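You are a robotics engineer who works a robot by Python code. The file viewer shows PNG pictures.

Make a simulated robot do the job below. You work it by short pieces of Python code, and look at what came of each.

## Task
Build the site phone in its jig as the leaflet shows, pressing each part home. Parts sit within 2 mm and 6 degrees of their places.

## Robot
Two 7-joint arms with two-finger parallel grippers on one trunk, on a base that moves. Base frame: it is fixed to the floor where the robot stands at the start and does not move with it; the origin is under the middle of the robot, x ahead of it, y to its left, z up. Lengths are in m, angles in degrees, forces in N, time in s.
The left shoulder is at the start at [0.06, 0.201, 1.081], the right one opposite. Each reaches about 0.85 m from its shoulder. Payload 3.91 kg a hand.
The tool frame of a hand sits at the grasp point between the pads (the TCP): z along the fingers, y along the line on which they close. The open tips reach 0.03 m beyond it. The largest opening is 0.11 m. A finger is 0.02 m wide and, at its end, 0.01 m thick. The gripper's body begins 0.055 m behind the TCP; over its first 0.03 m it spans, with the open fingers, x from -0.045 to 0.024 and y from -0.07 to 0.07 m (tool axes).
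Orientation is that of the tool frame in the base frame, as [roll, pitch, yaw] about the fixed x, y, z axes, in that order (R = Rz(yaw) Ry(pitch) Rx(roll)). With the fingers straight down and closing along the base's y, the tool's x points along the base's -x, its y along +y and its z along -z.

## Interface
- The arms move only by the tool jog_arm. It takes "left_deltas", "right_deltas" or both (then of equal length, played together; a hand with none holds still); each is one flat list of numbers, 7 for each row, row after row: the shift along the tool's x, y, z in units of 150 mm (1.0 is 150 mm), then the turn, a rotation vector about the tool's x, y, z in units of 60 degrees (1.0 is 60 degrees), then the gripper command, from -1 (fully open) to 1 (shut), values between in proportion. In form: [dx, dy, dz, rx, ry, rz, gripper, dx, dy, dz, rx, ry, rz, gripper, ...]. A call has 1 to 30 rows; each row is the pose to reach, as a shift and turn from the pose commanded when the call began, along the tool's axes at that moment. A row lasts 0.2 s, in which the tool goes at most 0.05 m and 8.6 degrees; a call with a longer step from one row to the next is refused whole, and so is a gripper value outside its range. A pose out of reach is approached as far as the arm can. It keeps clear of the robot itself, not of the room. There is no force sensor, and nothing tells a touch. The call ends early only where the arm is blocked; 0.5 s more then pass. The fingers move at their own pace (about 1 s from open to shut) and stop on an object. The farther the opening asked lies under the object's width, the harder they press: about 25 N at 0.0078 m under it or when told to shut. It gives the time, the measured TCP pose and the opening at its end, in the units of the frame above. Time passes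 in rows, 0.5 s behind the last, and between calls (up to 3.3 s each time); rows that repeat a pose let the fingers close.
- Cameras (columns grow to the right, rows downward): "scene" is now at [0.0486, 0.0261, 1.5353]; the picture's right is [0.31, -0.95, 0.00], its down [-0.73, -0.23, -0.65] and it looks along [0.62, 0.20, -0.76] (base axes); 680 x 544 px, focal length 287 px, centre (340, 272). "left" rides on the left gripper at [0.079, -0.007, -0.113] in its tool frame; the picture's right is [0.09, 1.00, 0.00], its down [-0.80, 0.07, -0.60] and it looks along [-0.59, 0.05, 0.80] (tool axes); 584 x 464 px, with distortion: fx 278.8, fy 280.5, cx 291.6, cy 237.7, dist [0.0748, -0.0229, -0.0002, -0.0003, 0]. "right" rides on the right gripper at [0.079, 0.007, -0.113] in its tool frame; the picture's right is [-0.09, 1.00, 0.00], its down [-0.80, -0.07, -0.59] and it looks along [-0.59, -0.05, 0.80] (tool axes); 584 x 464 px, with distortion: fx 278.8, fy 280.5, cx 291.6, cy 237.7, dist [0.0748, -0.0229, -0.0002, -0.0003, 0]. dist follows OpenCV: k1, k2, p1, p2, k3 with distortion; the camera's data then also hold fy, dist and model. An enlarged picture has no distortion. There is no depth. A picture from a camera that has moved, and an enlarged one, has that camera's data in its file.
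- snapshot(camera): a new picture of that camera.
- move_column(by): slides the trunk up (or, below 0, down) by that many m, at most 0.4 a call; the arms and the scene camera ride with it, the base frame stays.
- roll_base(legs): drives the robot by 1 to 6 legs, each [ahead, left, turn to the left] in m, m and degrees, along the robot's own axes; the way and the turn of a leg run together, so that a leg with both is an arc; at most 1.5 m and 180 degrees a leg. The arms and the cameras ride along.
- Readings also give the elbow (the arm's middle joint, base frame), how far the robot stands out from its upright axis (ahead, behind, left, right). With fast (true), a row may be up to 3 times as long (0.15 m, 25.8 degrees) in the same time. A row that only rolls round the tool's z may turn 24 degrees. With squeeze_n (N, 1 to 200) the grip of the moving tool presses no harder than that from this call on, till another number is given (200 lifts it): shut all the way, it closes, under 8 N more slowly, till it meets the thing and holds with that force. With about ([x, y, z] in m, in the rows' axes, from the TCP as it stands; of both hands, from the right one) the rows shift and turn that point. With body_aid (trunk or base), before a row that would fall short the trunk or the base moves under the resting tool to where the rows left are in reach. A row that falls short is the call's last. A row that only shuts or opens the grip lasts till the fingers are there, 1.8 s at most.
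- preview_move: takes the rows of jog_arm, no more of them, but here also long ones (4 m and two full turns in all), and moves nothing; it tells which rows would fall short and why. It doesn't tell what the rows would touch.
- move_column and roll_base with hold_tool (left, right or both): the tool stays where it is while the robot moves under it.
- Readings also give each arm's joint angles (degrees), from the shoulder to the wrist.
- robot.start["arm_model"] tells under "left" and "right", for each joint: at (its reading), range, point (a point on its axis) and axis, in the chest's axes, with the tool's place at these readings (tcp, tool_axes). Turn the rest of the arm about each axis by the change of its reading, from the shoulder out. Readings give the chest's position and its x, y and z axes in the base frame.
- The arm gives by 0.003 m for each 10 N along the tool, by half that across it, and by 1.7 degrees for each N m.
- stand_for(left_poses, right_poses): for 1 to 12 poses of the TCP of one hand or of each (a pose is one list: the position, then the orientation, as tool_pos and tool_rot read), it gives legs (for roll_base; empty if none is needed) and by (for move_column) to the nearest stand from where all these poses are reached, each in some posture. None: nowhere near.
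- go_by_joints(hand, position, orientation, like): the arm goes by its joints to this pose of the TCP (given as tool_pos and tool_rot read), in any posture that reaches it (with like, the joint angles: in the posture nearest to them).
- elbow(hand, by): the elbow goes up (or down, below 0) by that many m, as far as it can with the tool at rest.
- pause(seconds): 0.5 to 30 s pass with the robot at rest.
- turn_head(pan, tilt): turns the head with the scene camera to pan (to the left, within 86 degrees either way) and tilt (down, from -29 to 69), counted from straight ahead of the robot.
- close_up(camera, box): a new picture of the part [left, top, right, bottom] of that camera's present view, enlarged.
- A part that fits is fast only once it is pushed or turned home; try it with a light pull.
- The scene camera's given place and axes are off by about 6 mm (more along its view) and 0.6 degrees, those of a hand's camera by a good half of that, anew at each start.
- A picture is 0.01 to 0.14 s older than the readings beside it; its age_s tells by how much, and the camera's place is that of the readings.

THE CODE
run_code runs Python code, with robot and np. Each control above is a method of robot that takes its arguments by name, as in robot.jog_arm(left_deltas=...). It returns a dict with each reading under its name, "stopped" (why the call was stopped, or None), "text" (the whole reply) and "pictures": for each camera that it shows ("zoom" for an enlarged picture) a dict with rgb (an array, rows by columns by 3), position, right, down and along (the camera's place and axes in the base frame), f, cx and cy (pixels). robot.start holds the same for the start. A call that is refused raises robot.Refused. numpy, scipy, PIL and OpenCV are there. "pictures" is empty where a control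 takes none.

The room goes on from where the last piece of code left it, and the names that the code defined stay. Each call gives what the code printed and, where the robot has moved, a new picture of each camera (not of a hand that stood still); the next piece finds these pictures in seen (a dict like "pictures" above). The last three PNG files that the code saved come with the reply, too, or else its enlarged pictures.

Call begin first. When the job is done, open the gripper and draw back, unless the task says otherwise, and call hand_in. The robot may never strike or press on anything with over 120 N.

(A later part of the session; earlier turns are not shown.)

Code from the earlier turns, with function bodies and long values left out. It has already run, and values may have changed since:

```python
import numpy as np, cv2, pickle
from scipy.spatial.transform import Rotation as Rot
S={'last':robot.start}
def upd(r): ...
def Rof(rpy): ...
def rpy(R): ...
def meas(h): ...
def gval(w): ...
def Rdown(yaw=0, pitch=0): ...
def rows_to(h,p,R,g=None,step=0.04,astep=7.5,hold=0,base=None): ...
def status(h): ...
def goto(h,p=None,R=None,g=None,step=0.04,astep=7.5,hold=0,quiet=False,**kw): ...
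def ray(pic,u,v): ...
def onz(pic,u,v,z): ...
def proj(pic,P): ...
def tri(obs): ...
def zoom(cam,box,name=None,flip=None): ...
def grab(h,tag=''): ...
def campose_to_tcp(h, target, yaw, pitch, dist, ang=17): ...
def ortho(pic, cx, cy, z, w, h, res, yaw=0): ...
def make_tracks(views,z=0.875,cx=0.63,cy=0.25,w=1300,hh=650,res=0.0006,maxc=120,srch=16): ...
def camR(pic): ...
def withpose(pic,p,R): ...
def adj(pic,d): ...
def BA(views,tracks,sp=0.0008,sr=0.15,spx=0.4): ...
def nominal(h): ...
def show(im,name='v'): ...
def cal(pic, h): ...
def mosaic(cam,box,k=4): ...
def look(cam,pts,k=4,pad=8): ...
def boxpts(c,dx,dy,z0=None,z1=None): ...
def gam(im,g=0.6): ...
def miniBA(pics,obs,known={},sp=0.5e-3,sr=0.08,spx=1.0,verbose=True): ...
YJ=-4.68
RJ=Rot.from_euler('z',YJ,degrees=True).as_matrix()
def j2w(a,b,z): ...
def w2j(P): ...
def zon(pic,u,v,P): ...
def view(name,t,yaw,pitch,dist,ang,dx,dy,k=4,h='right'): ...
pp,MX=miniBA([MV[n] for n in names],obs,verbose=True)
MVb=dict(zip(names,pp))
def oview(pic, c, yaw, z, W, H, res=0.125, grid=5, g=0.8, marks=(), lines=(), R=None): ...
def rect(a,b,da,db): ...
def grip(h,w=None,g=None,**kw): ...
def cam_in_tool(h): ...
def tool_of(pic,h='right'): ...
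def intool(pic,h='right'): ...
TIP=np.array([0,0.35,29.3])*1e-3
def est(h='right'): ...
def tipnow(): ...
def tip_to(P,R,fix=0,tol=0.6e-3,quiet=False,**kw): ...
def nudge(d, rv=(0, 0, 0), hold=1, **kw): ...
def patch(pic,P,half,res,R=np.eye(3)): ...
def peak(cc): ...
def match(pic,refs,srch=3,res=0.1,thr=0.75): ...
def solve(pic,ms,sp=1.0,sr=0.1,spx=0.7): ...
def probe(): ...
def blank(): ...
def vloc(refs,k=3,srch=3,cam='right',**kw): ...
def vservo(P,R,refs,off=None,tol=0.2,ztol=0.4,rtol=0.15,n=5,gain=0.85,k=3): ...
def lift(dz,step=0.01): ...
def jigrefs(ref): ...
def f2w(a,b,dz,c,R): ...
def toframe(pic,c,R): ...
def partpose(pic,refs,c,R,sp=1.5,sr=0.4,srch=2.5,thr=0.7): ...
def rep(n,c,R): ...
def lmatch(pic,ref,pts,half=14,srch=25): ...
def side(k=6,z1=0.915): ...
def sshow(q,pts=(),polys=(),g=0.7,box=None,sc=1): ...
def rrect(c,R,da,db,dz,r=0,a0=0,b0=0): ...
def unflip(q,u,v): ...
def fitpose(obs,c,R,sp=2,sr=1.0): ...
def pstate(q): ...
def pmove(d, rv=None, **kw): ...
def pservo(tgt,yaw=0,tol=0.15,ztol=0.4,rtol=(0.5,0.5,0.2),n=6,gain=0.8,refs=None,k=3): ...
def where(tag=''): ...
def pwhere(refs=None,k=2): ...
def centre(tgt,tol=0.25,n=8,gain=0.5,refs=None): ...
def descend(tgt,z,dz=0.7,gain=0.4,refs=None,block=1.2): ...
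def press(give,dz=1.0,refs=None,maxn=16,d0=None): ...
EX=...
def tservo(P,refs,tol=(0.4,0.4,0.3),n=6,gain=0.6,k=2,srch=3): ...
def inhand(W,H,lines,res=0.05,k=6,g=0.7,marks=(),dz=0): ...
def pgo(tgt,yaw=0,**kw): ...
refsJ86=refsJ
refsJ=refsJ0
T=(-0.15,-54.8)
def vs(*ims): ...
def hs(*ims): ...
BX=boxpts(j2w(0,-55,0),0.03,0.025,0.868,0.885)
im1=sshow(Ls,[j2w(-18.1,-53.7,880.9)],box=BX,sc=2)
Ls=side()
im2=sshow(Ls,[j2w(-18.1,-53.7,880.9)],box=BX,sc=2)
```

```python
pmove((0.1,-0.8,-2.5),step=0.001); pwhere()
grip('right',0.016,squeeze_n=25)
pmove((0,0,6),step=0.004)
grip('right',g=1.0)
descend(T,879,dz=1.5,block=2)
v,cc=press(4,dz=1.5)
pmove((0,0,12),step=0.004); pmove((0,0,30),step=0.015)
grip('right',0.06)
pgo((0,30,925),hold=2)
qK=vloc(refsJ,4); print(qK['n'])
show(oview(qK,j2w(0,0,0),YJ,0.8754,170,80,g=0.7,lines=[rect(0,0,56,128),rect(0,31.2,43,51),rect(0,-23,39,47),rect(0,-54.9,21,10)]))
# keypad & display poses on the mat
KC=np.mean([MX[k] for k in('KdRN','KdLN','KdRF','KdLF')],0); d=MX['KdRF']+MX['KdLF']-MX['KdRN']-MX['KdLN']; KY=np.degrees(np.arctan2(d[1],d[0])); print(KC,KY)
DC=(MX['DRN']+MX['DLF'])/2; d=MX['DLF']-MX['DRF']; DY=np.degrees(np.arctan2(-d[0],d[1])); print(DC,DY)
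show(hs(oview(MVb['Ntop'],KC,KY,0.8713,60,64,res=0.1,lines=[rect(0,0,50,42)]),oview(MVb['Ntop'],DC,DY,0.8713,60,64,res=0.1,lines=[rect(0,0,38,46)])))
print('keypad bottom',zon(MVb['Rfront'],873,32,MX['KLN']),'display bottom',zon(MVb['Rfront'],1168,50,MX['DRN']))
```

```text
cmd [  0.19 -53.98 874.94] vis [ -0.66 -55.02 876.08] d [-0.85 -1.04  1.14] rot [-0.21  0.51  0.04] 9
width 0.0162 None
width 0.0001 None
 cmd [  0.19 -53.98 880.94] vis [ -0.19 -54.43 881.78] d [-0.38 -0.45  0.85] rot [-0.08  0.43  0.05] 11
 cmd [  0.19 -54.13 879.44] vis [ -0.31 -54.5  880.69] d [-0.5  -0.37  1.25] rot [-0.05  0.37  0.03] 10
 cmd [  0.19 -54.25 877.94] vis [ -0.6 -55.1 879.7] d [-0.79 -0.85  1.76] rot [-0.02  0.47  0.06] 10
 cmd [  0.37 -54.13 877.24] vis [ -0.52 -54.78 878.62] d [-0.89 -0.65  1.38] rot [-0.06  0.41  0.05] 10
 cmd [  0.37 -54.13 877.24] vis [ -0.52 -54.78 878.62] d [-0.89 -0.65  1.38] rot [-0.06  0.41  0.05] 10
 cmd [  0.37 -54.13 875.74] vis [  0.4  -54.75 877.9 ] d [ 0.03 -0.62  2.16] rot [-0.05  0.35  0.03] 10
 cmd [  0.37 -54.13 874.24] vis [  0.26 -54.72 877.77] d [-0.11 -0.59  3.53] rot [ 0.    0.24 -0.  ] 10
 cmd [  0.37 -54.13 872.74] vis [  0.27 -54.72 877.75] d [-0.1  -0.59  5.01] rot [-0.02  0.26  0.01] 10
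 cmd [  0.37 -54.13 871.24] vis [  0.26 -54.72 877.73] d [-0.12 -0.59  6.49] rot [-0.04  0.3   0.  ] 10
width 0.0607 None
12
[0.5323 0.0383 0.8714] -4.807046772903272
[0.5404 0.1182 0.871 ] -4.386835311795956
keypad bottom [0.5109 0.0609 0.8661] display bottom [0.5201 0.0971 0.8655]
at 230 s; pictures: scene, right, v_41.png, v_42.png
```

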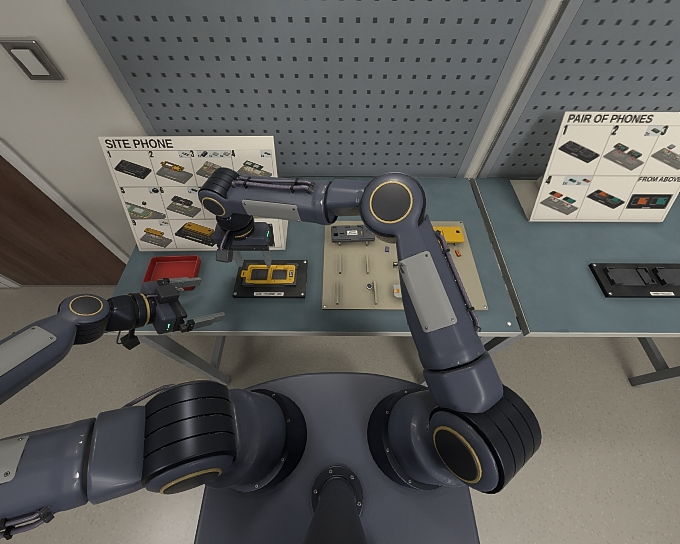

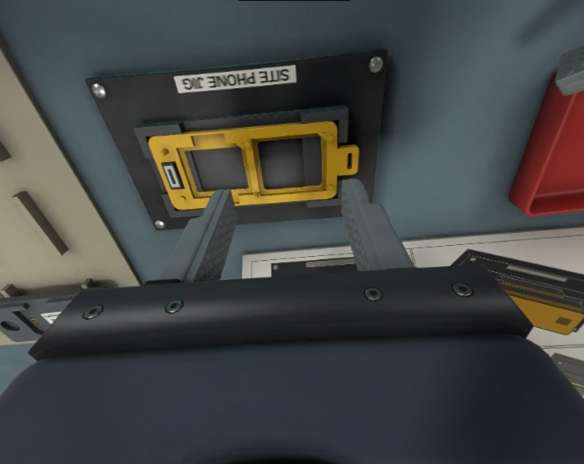

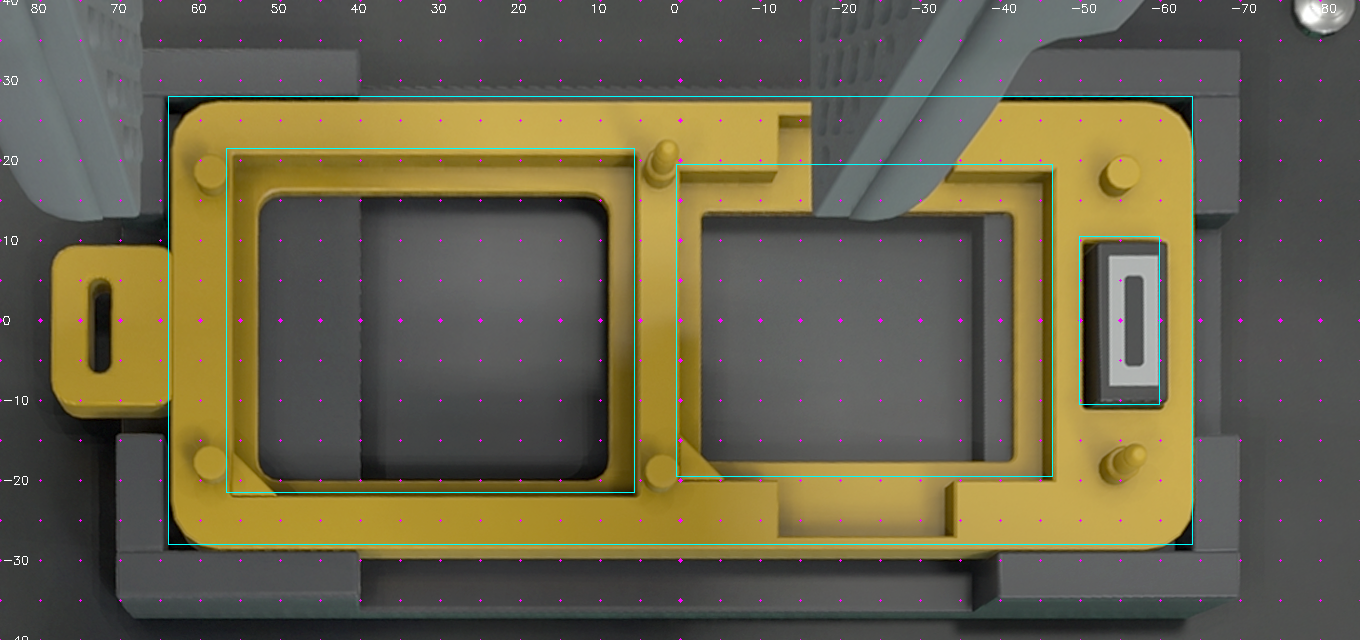

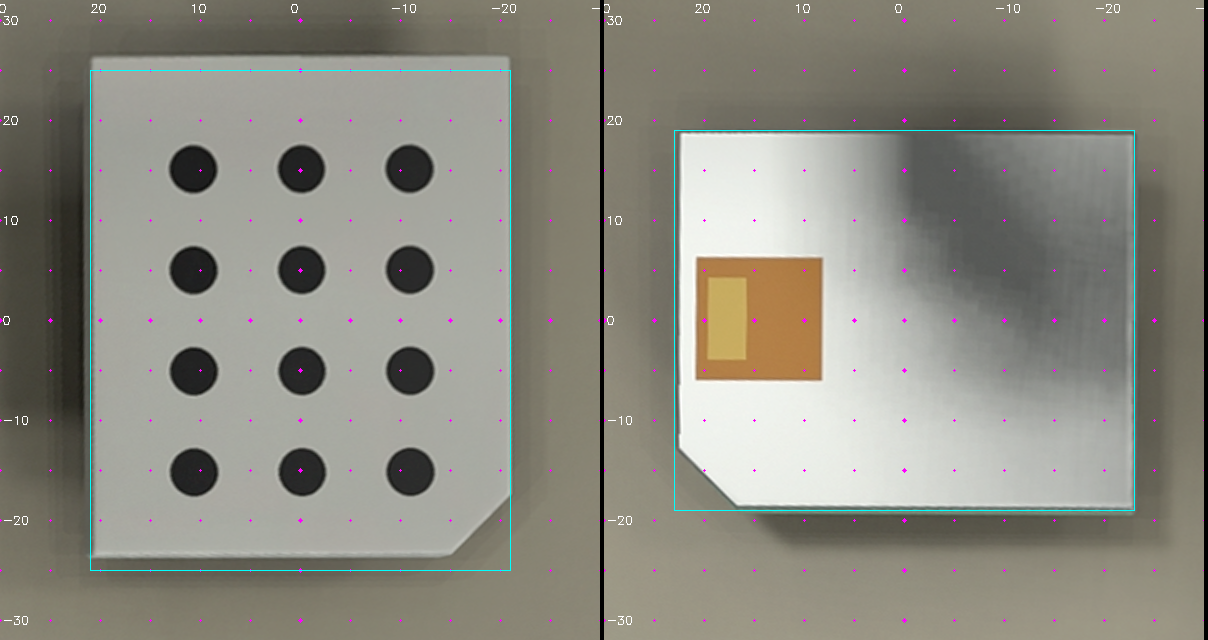

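```python
def Rz(y): return Rot.from_euler('z',y,degrees=True).as_matrix()
KY+=0.1; KC2=KC+Rz(KY)@np.array([1.4e-3,-0.1e-3,0]); KC2[2]=0.8713
Nt=MVb['Ntop']
dots=[KC+Rz(KY)@np.array([a,b,0])*1e-3 for a in(-15.15,-5.05,5.05,15.15) for b in(-10.8,0,10.8)]
refsK=[(Nt,P_,3.5) for P_ in dots[::2]]+[(Nt,MX[k],2.5) for k in('KLN','KLF','KRF','Kc1','DoRN','DoLN','DoLF','DoRF')]+[(Nt,EX['p3'],2.5),(Nt,EX['p1'],2.5),(MVb['Rtop'],MX['hRN'],3)]
grip('right',0.064)
lift(0.03,0.02)
tip_to([0.58,0.25,0.96],Rdown(40),quiet=True)
tip_to([KC2[0],KC2[1],0.92],Rdown(90+KY),quiet=True)
tip_to([KC2[0],KC2[1],0.877],Rdown(90+KY),step=0.015,hold=2)
q=tservo([KC2[0],KC2[1],0.876],refsK,tol=(0.7,0.7,1.2))
q=tservo([KC2[0],KC2[1],0.8684],refsK,tol=(0.5,0.6,0.3))
show(gam(q['rgb'],0.8))
```

```text
width 0.0643 None
 tip [532.2  39.5 876.6] err [ 1.5 -1.4  0.4] rot err [-0.2  -0.11  0.08]
 tip [532.39  38.01 876.6 ] err [ 1.32  0.11 -0.6 ] rpy [ 0.15 -0.16 85.23] n 10 res 0.19
 tip [533.71  38.16 877.08] err [-0.   -0.04 -1.08] rpy [ 0.02 -0.11 85.23] n 10 res 0.19
 tip [533.71  38.16 877.09] err [-0.   -0.04 -8.69] rpy [ 0.02 -0.11 85.23] n 10 res 0.19
 tip [534.05  38.65 869.17] err [-0.34 -0.53 -0.77] rpy [ 0.01 -0.04 85.23] n 9 res 0.18
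 tip [534.79  37.91 868.7 ] err [-1.08  0.2  -0.3 ] rpy [-0.05 -0.12 85.22] n 10 res 0.19
 tip [533.68  38.25 868.12] err [ 0.03 -0.13  0.28] rpy [-0.   -0.16 85.22] n 10 res 0.18
at 240 s; pictures: scene, right, v_43.png
```

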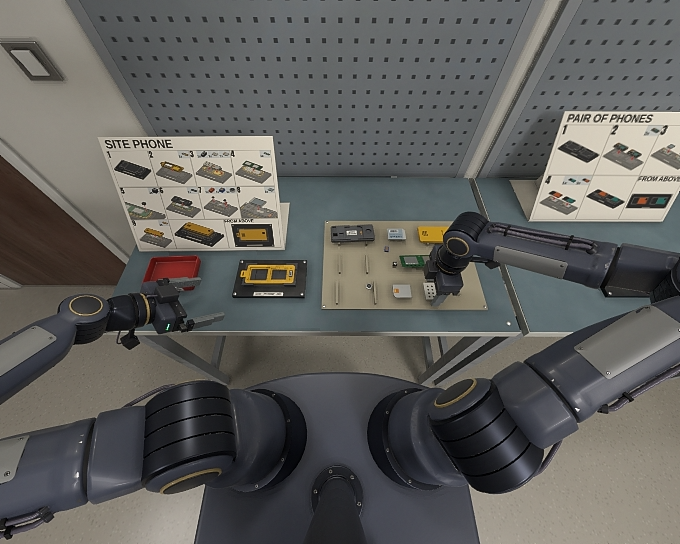

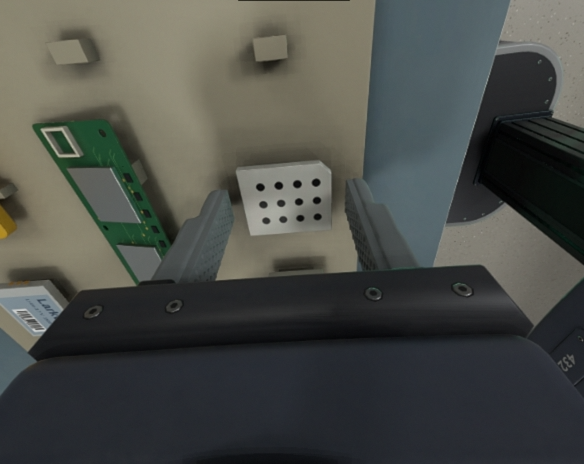

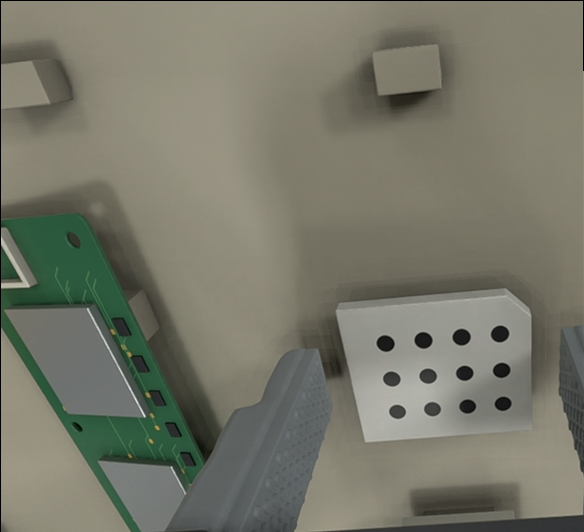

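```python
r=grip('right',0.041,squeeze_n=18)
q=vloc(refsK,3); pt,Rt=tool_of(q)
INH=Rt.T@(KC2-pt); RIN=Rt.T@Rz(KY+90); print(INH*1e3)
lift(0.008,0.003); lift(0.05,0.02)
pgo((0,-200,945),yaw=45)
pgo((0,31,920))
pgo((0,31,888),hold=2,step=0.015)
v,cc=pwhere(k=3)
im=inhand(64,56,[rect(0,0,42,50)],res=0.08)
q=vloc(refsJ,4)
show(hs(im,oview(q,j2w(0,31,0),YJ,0.8754,80,70,res=0.1,g=0.7,lines=[rect(-0.5,-0.25,43,51),rect(-0.5,-31.45,56,128)])))
```

```text
width 0.0491 None
[ 0.5981  0.4994 25.679 ]
 cmd [  0.  31. 888.] vis [ -0.33  29.76 889.94] d [-0.33 -1.24  1.94] rot [0.24 0.34 0.11] 12
at 249 s; pictures: scene, right, v_44.png
```

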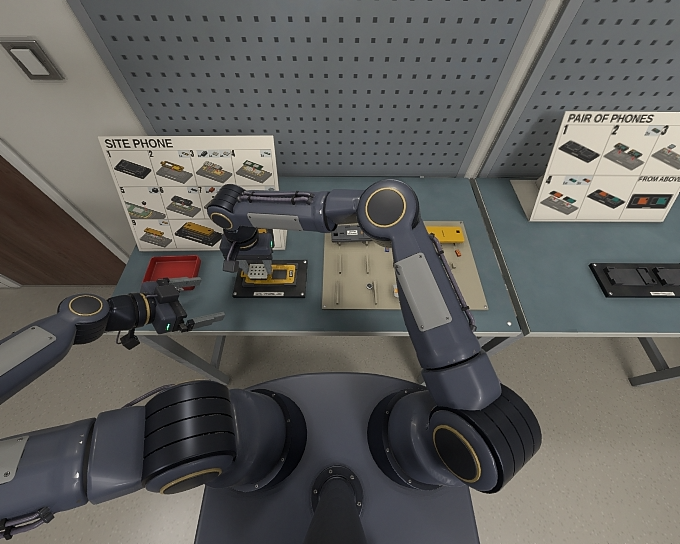

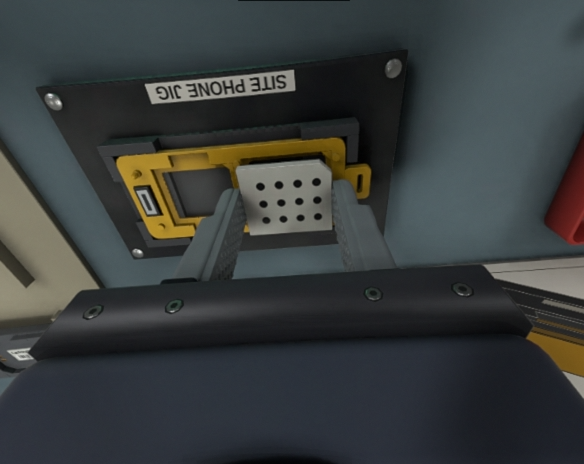

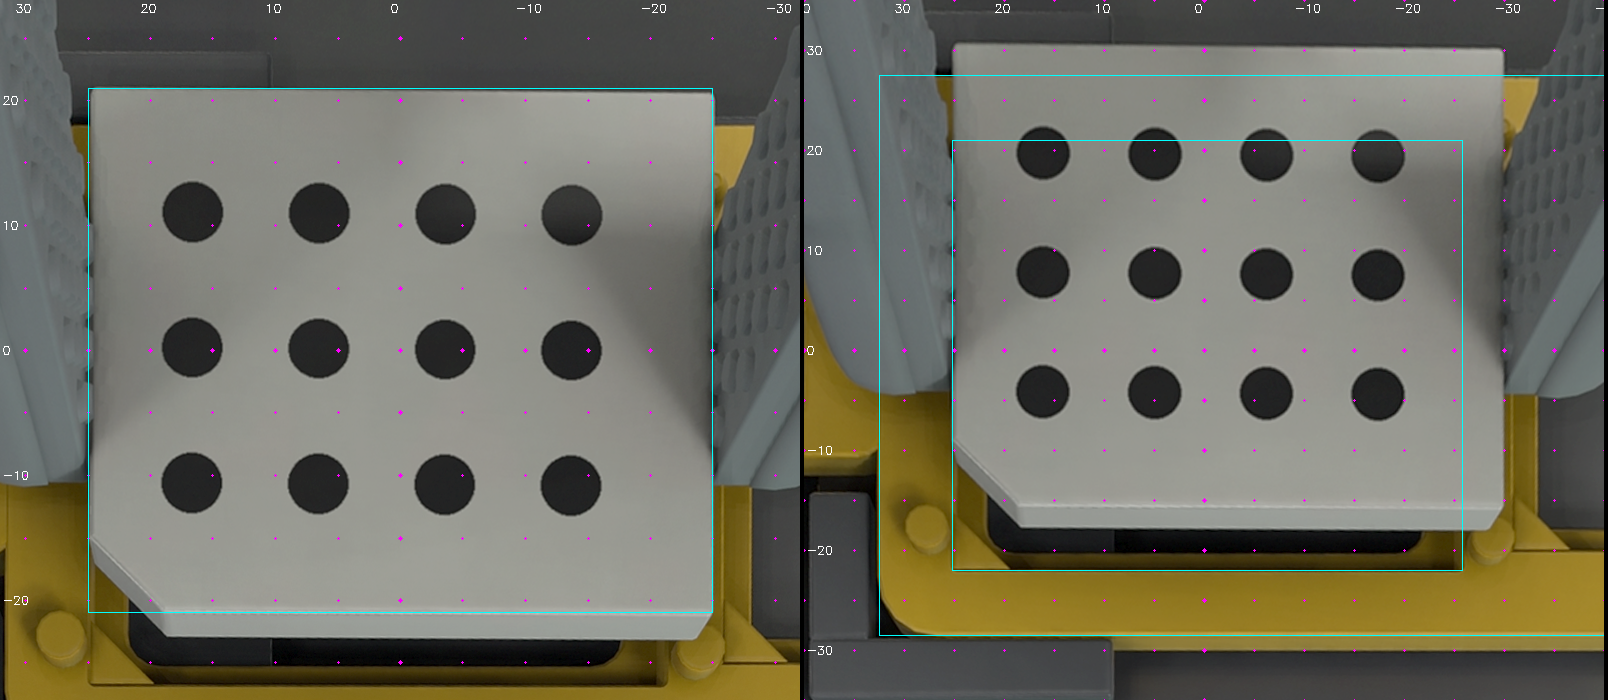

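```python
def adjin(da=0,db=0,dz=0,yaw=0):
    global INH,RIN
    INH=INH+RIN@np.array([da,db,dz])*1e-3; RIN=RIN@Rz(yaw)
adjin(0.05,0,0,-0.45)
T=(-0.5,30.75)
pmove((-0.2,1.0,-5),(-0.2,-0.3,0.33),step=0.003)
descend(T,882,dz=1.2)
centre(T,tol=0.3,n=6)
ok=descend(T,879.0,dz=0.8)
BX=boxpts(j2w(0,31,0),0.03,0.035,0.868,0.887)
c,R=pstate(S['q'])
Ls=side(); show(sshow(Ls,[],[rrect(c,R,42,50,0)],box=BX,sc=2))
show(inhand(64,56,[rect(0,0,42,50)],res=0.08))
```

```text
cmd [ -0.15  32.   883.  ] vis [ -0.14  31.   884.76] d [ 0.01 -1.    1.76] rot [ 0.1  -0.16 -0.37] 12
 cmd [ -0.29  31.9  881.8 ] vis [ -0.22  30.96 883.39] d [ 0.07 -0.94  1.59] rot [ 0.06 -0.17 -0.37] 12
 cmd [ -0.41  31.82 880.6 ] vis [ -0.37  30.82 882.01] d [ 0.03 -0.99  1.41] rot [ 0.09 -0.19 -0.36] 12
 cmd [ -0.41  31.82 880.6 ] vis [ -0.37  30.82 882.01] d [ 0.03 -0.99  1.41] rot [ 0.09 -0.19 -0.36] 12
 cmd [ -0.41  31.82 880.6 ] vis [ -0.37  30.82 882.01] d [ 0.03 -0.99  1.41] rot [ 0.09 -0.19 -0.36] 12
 cmd [ -0.41  31.82 879.8 ] vis [ -0.47  30.77 880.8 ] d [-0.06 -1.04  1.  ] rot [ 0.12 -0.19 -0.37] 11
 cmd [ -0.41  31.82 879.  ] vis [ -0.49  30.72 879.82] d [-0.09 -1.1   0.82] rot [ 0.14 -0.1  -0.35] 12
 cmd [ -0.41  31.82 878.2 ] vis [ -0.58  31.29 879.51] d [-0.17 -0.52  1.31] rot [-0.01 -0.19 -0.34] 12
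 cmd [ -0.41  31.6  877.69] vis [ -0.59  31.3  879.5 ] d [-0.19 -0.3   1.81] rot [-0.03 -0.15 -0.34] 12
 cmd [ -0.41  31.38 877.19] vis [ -0.63  31.22 879.54] d [-0.22 -0.16  2.35] rot [ 0.02 -0.19 -0.32] 12
 cmd [ -0.41  31.19 876.65] vis [ -0.63  30.95 879.5 ] d [-0.23 -0.24  2.84] rot [ 0.02 -0.18 -0.32] 12
blocked?
at 255 s; pictures: scene, right, v_45.png, v_46.png
```

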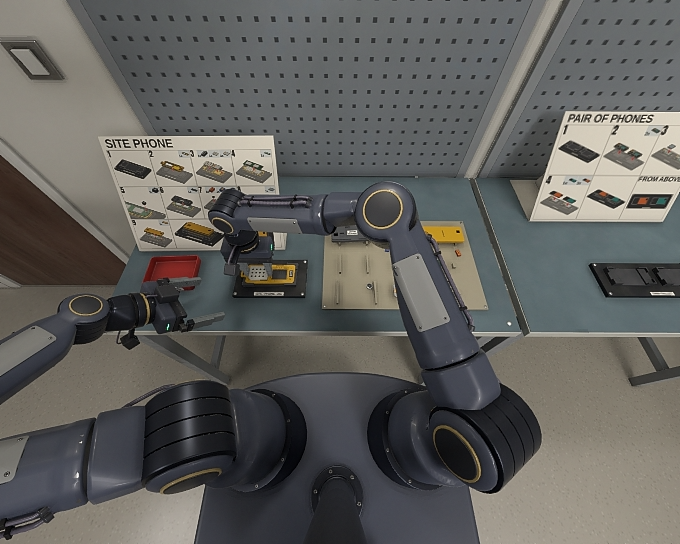

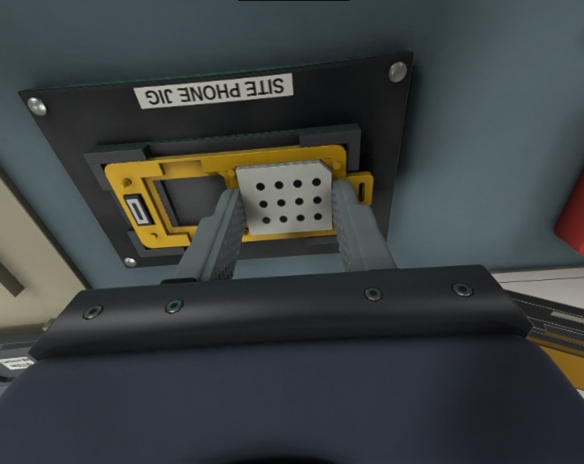

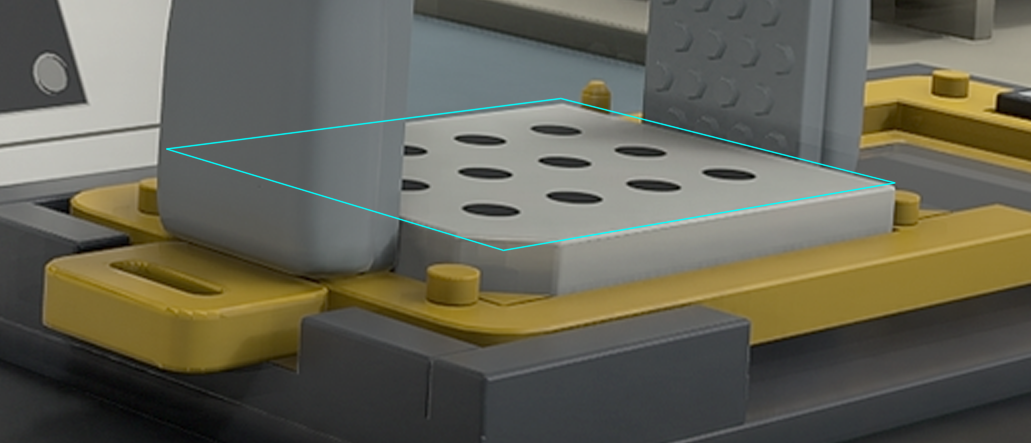

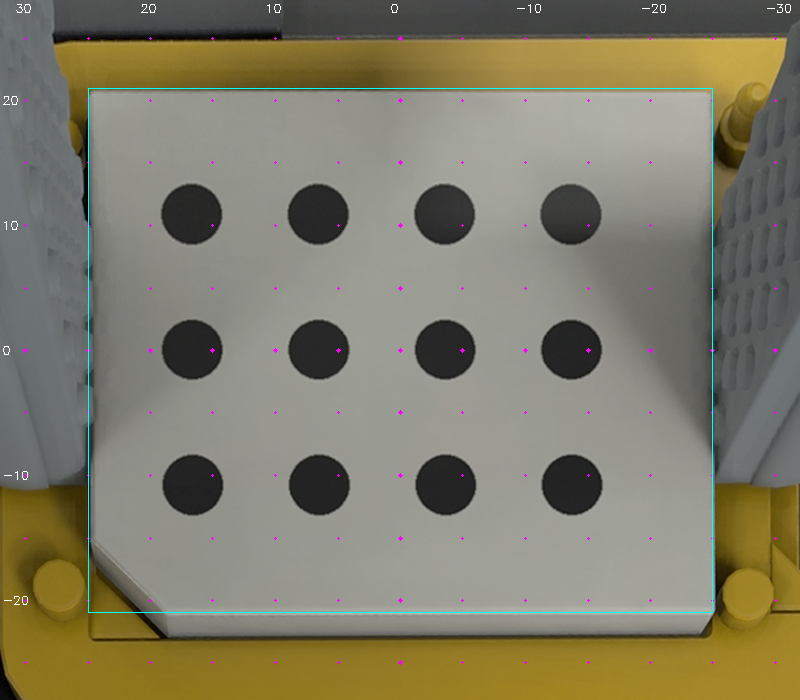

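```python
def totip(yaw):
    global INH,RIN
    INH=TIP.copy(); RIN=Rdown(yaw).T
def tap(T,ztop,give=4.5,dz=1.5):
    v,cc=pwhere(); pmove((T[0]-v[0],T[1]-v[1],ztop+2-v[2]),step=0.005)
    return press(give,dz=dz)
pmove((0,0,1.2)); pwhere()
grip('right',0.056,squeeze_n=25)
pmove((0,0,10),step=0.004)
totip(0)
Ls=side(); im1=sshow(Ls,[],[rrect(j2w(*T,877.5),RJ,42,50,0)],box=BX,sc=1.5)
grip('right',g=1.0)
tap(T,877.8,give=5)
pmove((0,0,12),step=0.004); pmove((0,0,20),step=0.01)
Ls=side(); im2=sshow(Ls,[],[rrect(j2w(*T,877.5),RJ,42,50,0)],box=BX,sc=1.5)
show(hs(im1,im2))
```

```text
cmd [ -0.41  31.19 877.85] vis [ -0.63  30.9  879.5 ] d [-0.23 -0.29  1.65] rot [ 0.02 -0.18 -0.32] 12
width 0.0561 None
width 0.0002 None
 cmd [  0.16  31.03 884.23] vis [  0.28  30.06 885.09] d [ 0.11 -0.97  0.86] rot [-0.14 -0.49 -0.19] 14
 cmd [ -0.61  31.72 878.94] vis [ -0.29  30.94 879.42] d [ 0.32 -0.78  0.48] rot [-0.11 -0.41 -0.18] 14
 cmd [ -0.61  31.72 877.44] vis [ -0.52  30.82 878.74] d [ 0.09 -0.9   1.3 ] rot [-0.12 -0.54 -0.21] 13
 cmd [ -0.61  31.72 875.94] vis [ -0.53  31.45 877.83] d [ 0.09 -0.28  1.89] rot [-0.13 -0.5  -0.2 ] 14
 cmd [ -0.61  31.72 874.44] vis [ -0.53  31.45 877.81] d [ 0.09 -0.27  3.37] rot [-0.08 -0.51 -0.2 ] 14
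 cmd [ -0.61  31.72 872.94] vis [ -0.52  31.44 877.81] d [ 0.09 -0.28  4.86] rot [-0.05 -0.5  -0.2 ] 14
 cmd [ -0.61  31.72 871.44] vis [ -0.53  31.44 877.79] d [ 0.09 -0.28  6.35] rot [-0.04 -0.47 -0.2 ] 14
at 265 s; pictures: scene, right, v_47.png
```

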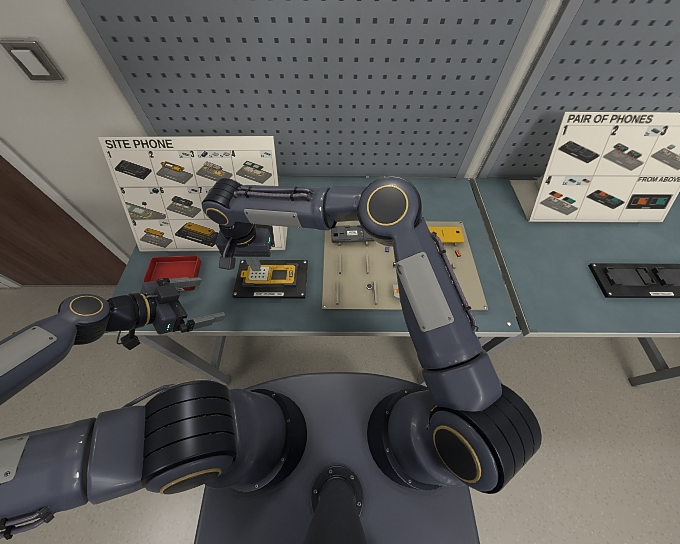

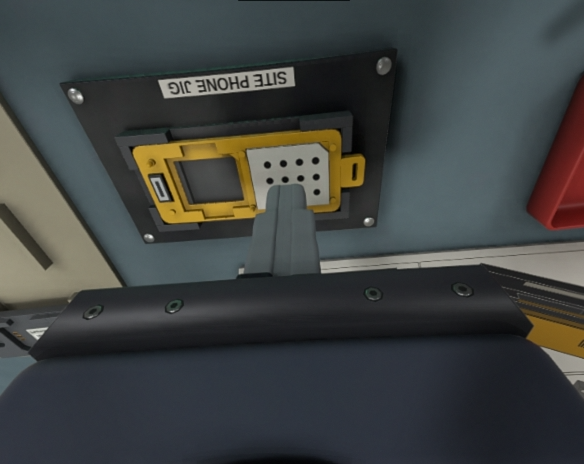

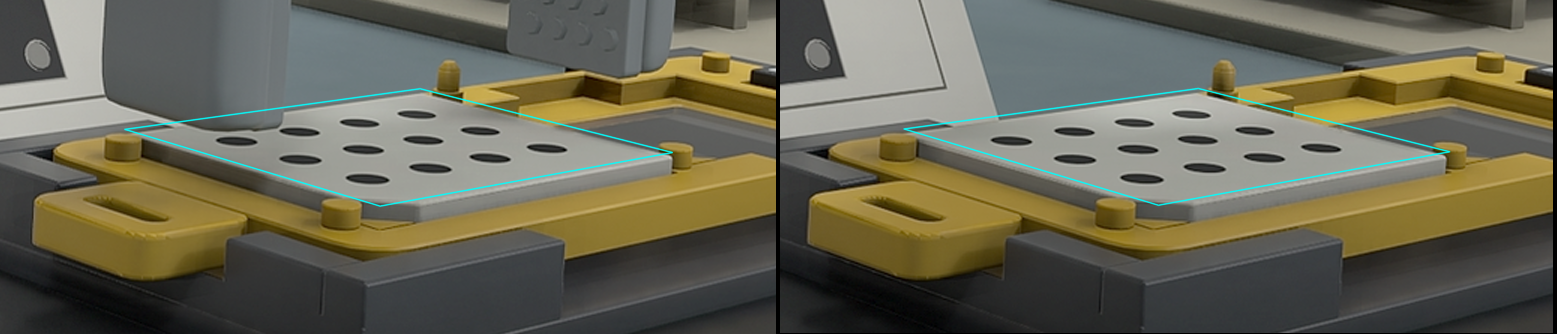

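```python
DC2=DC+Rz(DY)@np.array([0,-0.2e-3,0]); DC2[2]=0.8712
refsD=[(Nt,MX[k],2.5) for k in('DoRN','DoLN','DoLF','DoRF','DRN','DRF','DLF','Dc1','Dc2')]+[(Nt,MX['spk'],6),(Nt,MX['lens'],4),(Nt,MX['sLN'],3)]
grip('right',0.052)
lift(0.03,0.02)
tip_to([0.58,0.28,0.95],Rdown(40),quiet=True)
tip_to([DC2[0],DC2[1],0.92],Rdown(90+DY),quiet=True)
tip_to([DC2[0],DC2[1],0.877],Rdown(90+DY),step=0.015,hold=2)
q=tservo([DC2[0],DC2[1],0.876],refsD,tol=(0.7,0.7,1.2))
q=tservo([DC2[0],DC2[1],0.8686],refsD,tol=(0.5,0.6,0.3))
show(gam(q['rgb'],0.8))
```

```text
width 0.0513 None
 tip [539.3 118.6 878. ] err [ 1.1 -0.6 -1. ] rot err [-0.13 -0.17 -0.07]
 tip [539.51 117.38 877.54] err [ 0.89  0.58 -1.54] rpy [ 0.16 -0.03 85.63] n 7 res 0.27
 tip [541.11 117.34 877.18] err [-0.7   0.62 -1.18] rpy [ 0.19 -0.08 85.6 ] n 7 res 0.39
 tip [540.17 117.97 876.42] err [ 0.23 -0.02 -0.42] rpy [ 0.04 -0.03 85.53] n 7 res 0.36
 tip [540.17 117.97 876.42] err [ 0.23 -0.02 -7.82] rpy [ 0.04 -0.03 85.53] n 7 res 0.36
 tip [540.37 117.75 869.51] err [ 0.03  0.21 -0.91] rpy [ 0.01 -0.11 85.55] n 6 res 0.29
 tip [540.33 118.19 868.96] err [ 0.07 -0.23 -0.36] rpy [ 0.03  0.   85.56] n 6 res 0.34
 tip [540.34 118.15 868.98] err [ 0.06 -0.2  -0.38] rpy [ 0.02  0.01 85.55] n 6 res 0.36
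 tip [540.35 118.16 868.99] err [ 0.05 -0.2  -0.39] rpy [ 0.02  0.01 85.56] n 6 res 0.36
 tip [540.29 117.51 868.37] err [0.12 0.45 0.23] rpy [ 0.01 -0.11 85.6 ] n 6 res 0.33
at 277 s; pictures: scene, right, v_48.png
```

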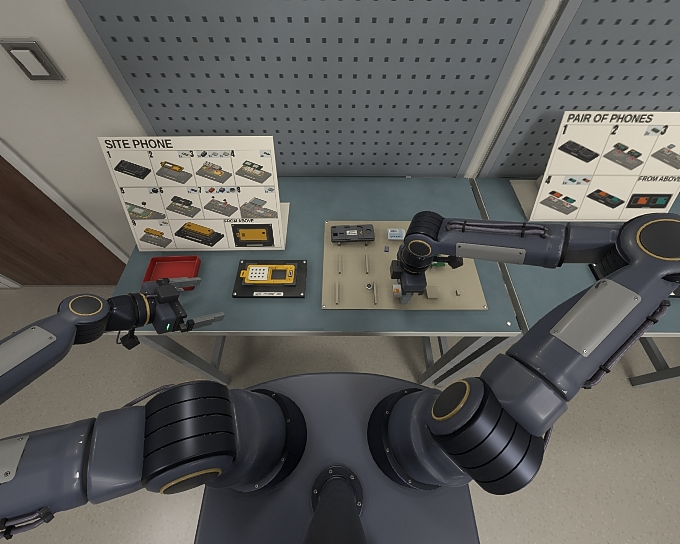

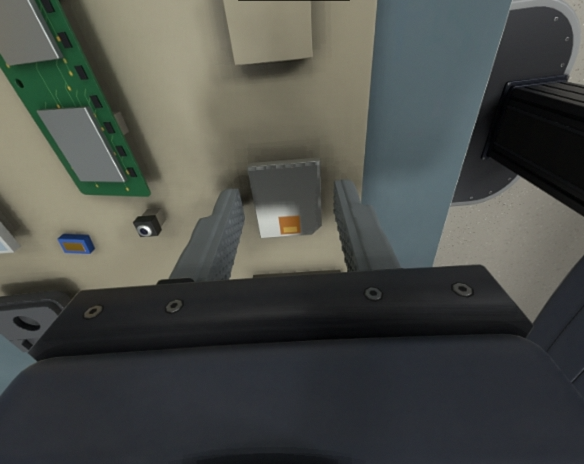

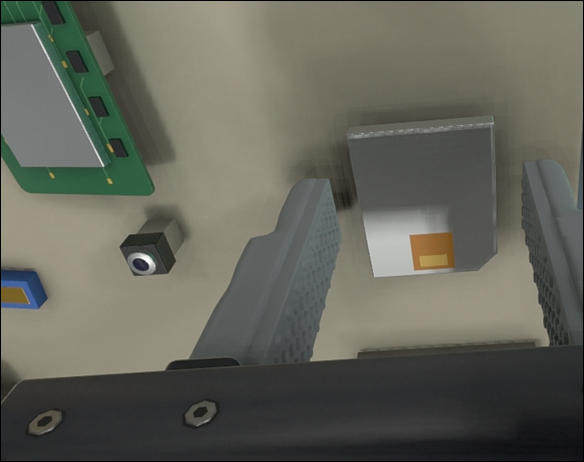

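```python
r=grip('right',0.030,squeeze_n=18)
q=vloc(refsD,3); pt,Rt=tool_of(q)
INH=Rt.T@(DC2-pt); RIN=Rt.T@Rz(DY); print(INH*1e3)
lift(0.008,0.003); lift(0.04,0.02)
pgo((0,-23,920))
pgo((-0.5,-23.4,888),hold=2,step=0.015)
refsJ=refsJ86
v,cc=pwhere(k=3)
im=inhand(60,56,[rect(0,0,38,46)],res=0.08)
q=vloc(refsJ,4)
show(hs(im,oview(q,j2w(0,-30,0),YJ,0.8754,80,70,res=0.1,g=0.7,lines=[rect(-0.5,6.55,39,47),rect(-0.5,29.55,56,128)])))
c,R=pstate(q); BX=boxpts(j2w(0,-23,0),0.03,0.035,0.868,0.895)
Ls=side(); show(sshow(Ls,[],[rrect(c,R,38,46,0),rrect(c,R,38,46,-5)],box=BX,sc=2))
```

```text
width 0.0372 None
[-0.1849  0.3653 26.6741]
 cmd [ -0.5 -23.4 888. ] vis [ -0.16 -23.57 888.11] d [ 0.34 -0.17  0.11] rot [ 0.13  0.1  -0.14] 10
at 284 s; pictures: scene, right, v_49.png, v_50.png
```

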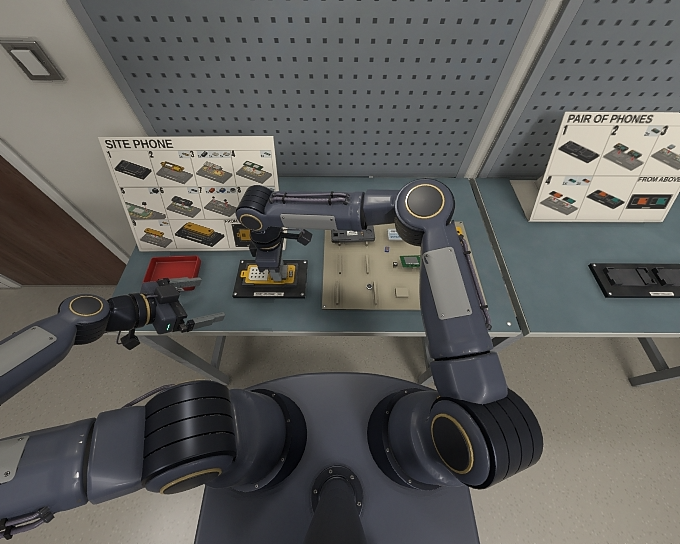

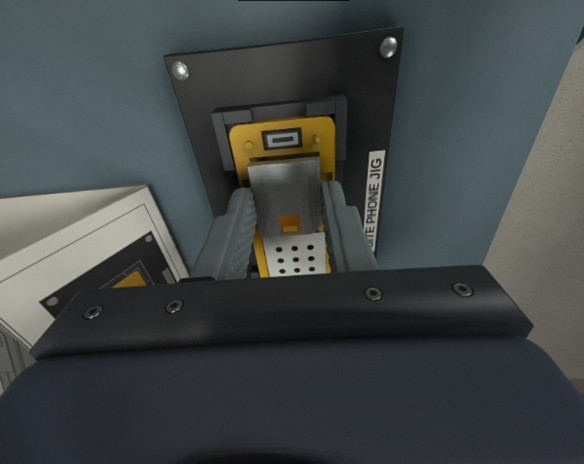

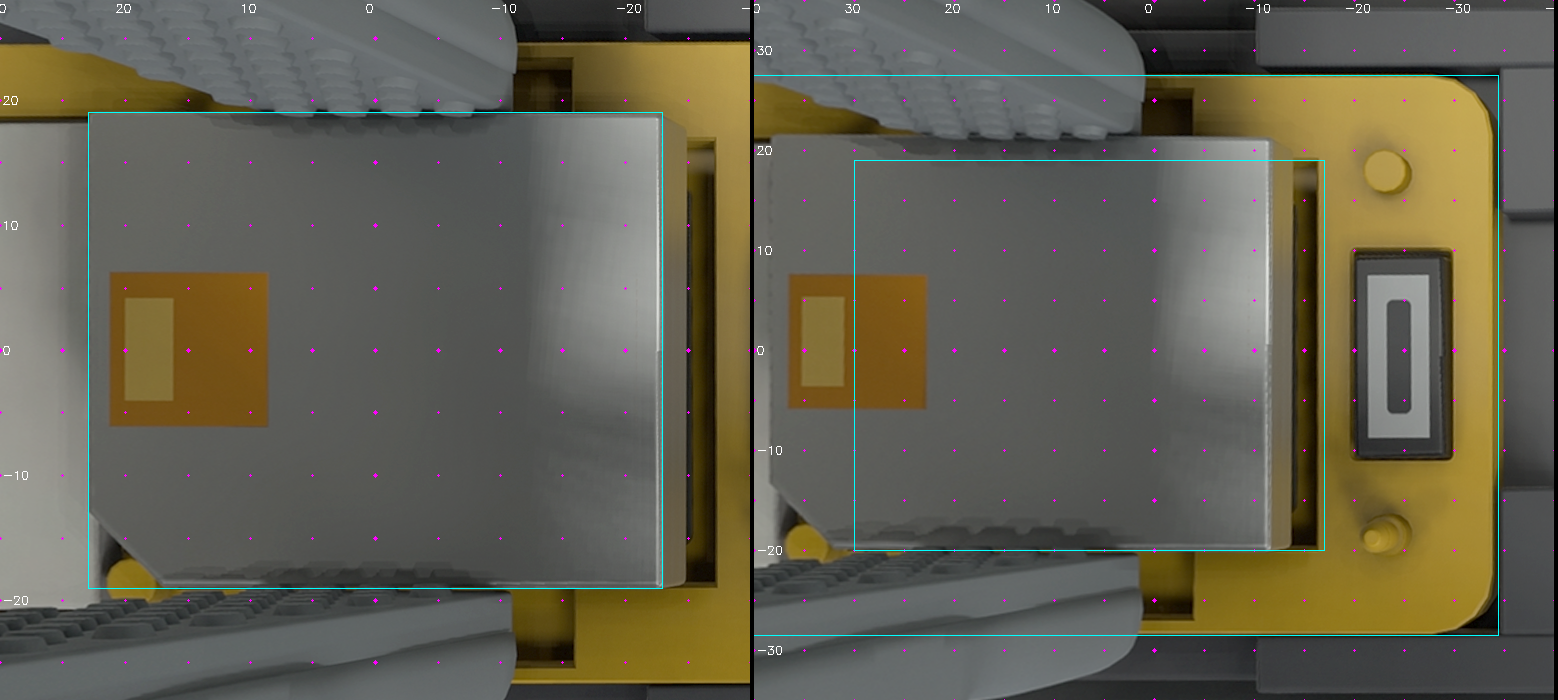

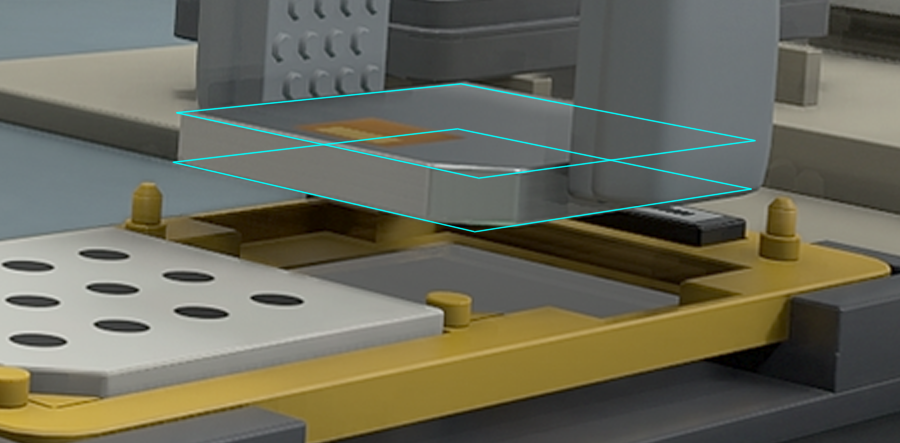

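```python
adjin(0,0.1,0,-0.1)
T=(-0.3,-22.85)
pmove((-0.1,0.5,-4),step=0.003)
descend(T,882,dz=1.2)
centre(T,tol=0.3,n=6)
ok=descend(T,878.6,dz=0.8)
c,R=pstate(S['q'])
Ls=side(); show(hs(sshow(Ls,[],[rrect(c,R,38,46,0)],box=BX,sc=1.7),inhand(60,56,[rect(0,0,38,46)],res=0.1)))
```

```text
cmd [ -0.6 -22.8 884. ] vis [  0.68 -23.55 883.64] d [ 1.28 -0.75 -0.36] rot [ 0.11  0.06 -0.23] 11
 cmd [ -0.99 -22.52 882.8 ] vis [ -0.64 -23.54 883.33] d [ 0.36 -1.02  0.53] rot [ 0.07  0.01 -0.21] 11
 cmd [ -0.86 -22.24 881.6 ] vis [ -0.48 -23.2  882.31] d [ 0.38 -0.96  0.71] rot [ 0.08  0.15 -0.26] 11
 cmd [ -0.86 -22.1  881.29] vis [ -0.54 -22.75 881.83] d [ 0.32 -0.65  0.54] rot [ 0.09  0.13 -0.24] 11
 cmd [ -0.86 -22.1  881.29] vis [ -0.54 -22.76 881.83] d [ 0.32 -0.65  0.54] rot [ 0.09  0.13 -0.24] 11
 cmd [ -0.86 -22.1  881.29] vis [ -0.54 -22.75 881.83] d [ 0.32 -0.65  0.54] rot [ 0.09  0.13 -0.24] 11
 cmd [ -0.76 -22.1  880.49] vis [ -0.08 -22.85 880.89] d [ 0.68 -0.74  0.4 ] rot [ 0.12  0.05 -0.23] 11
 cmd [ -0.85 -22.1  879.69] vis [  0.37 -22.81 880.33] d [ 1.22 -0.71  0.64] rot [ 0.1   0.14 -0.22] 11
 cmd [ -1.12 -22.1  878.89] vis [  0.18 -22.83 879.83] d [ 1.3  -0.73  0.94] rot [ 0.11  0.06 -0.2 ] 11
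 cmd [ -1.31 -22.1  878.09] vis [  0.16 -22.85 879.76] d [ 1.47 -0.75  1.67] rot [ 0.09  0.08 -0.19] 11
 cmd [ -1.49 -22.1  877.29] vis [ -0.02 -22.95 878.38] d [ 1.47 -0.84  1.09] rot [ 0.07 -0.04 -0.25] 11
at 290 s; pictures: scene, right, v_51.png
```

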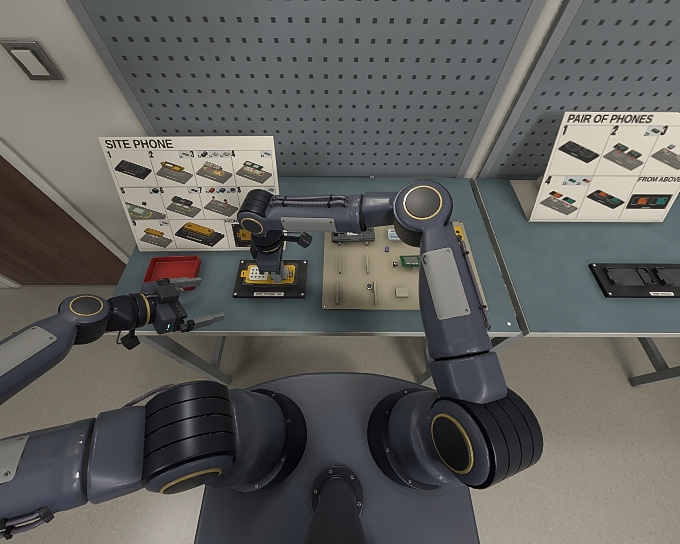

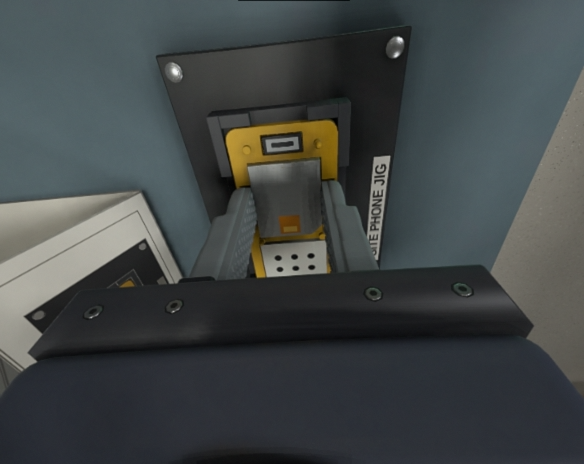

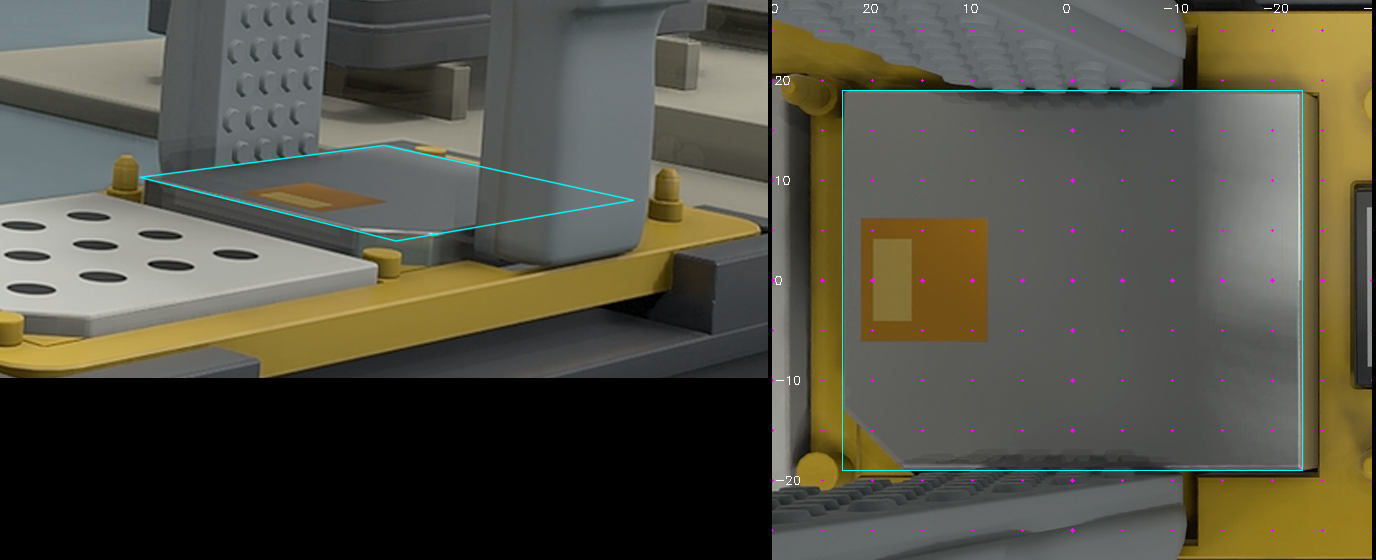

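```python
pmove((0.5,0,-0.4)); pwhere()
grip('right',0.044,squeeze_n=25)
pmove((0,0,10),step=0.004)
totip(90)
BX=boxpts(j2w(0,-23,0),0.03,0.035,0.868,0.885)
Ls=side(); im1=sshow(Ls,[],[rrect(j2w(*T,877.5),RJ,38,46,0)],box=BX,sc=1.7)
grip('right',g=1.0)
tap(T,877.8,give=5.5)
pmove((0,0,12),step=0.004); pmove((0,0,20),step=0.01)
Ls=side(); im2=sshow(Ls,[],[rrect(j2w(*T,877.5),RJ,38,46,0)],box=BX,sc=1.7)
show(hs(im1,im2))
```

```text
cmd [ -0.99 -22.1  876.89] vis [  0.07 -22.45 878.31] d [ 1.07 -0.35  1.41] rot [ 0.05 -0.06 -0.29] 11
width 0.0441 None
width 0.0002 None
 cmd [ -0.99 -22.39 884.27] vis [ -1.58 -22.49 884.95] d [-0.6  -0.1   0.69] rot [-0.21  0.31 -0.24] 12
 cmd [  0.3  -22.75 879.11] vis [ -0.49 -23.76 879.09] d [-0.79 -1.01 -0.03] rot [-0.26  0.29 -0.25] 12
 cmd [  0.3  -22.75 877.61] vis [ -0.53 -22.93 878.25] d [-0.83 -0.18  0.63] rot [-0.24  0.31 -0.24] 12
 cmd [  0.3  -22.75 876.11] vis [ -0.53 -22.9  877.65] d [-0.83 -0.15  1.54] rot [-0.17  0.31 -0.24] 12
 cmd [  0.3  -22.75 874.61] vis [ -0.12 -22.78 877.61] d [-0.42 -0.03  3.  ] rot [-0.15  0.32 -0.22] 12
 cmd [  0.3  -22.75 873.11] vis [ -0.12 -22.77 877.58] d [-0.42 -0.02  4.47] rot [-0.14  0.26 -0.23] 12
 cmd [  0.3  -22.75 871.61] vis [ -0.09 -22.75 877.58] d [-0.39 -0.    5.97] rot [-0.13  0.29 -0.21] 12
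at 300 s; pictures: scene, right, v_52.png
```

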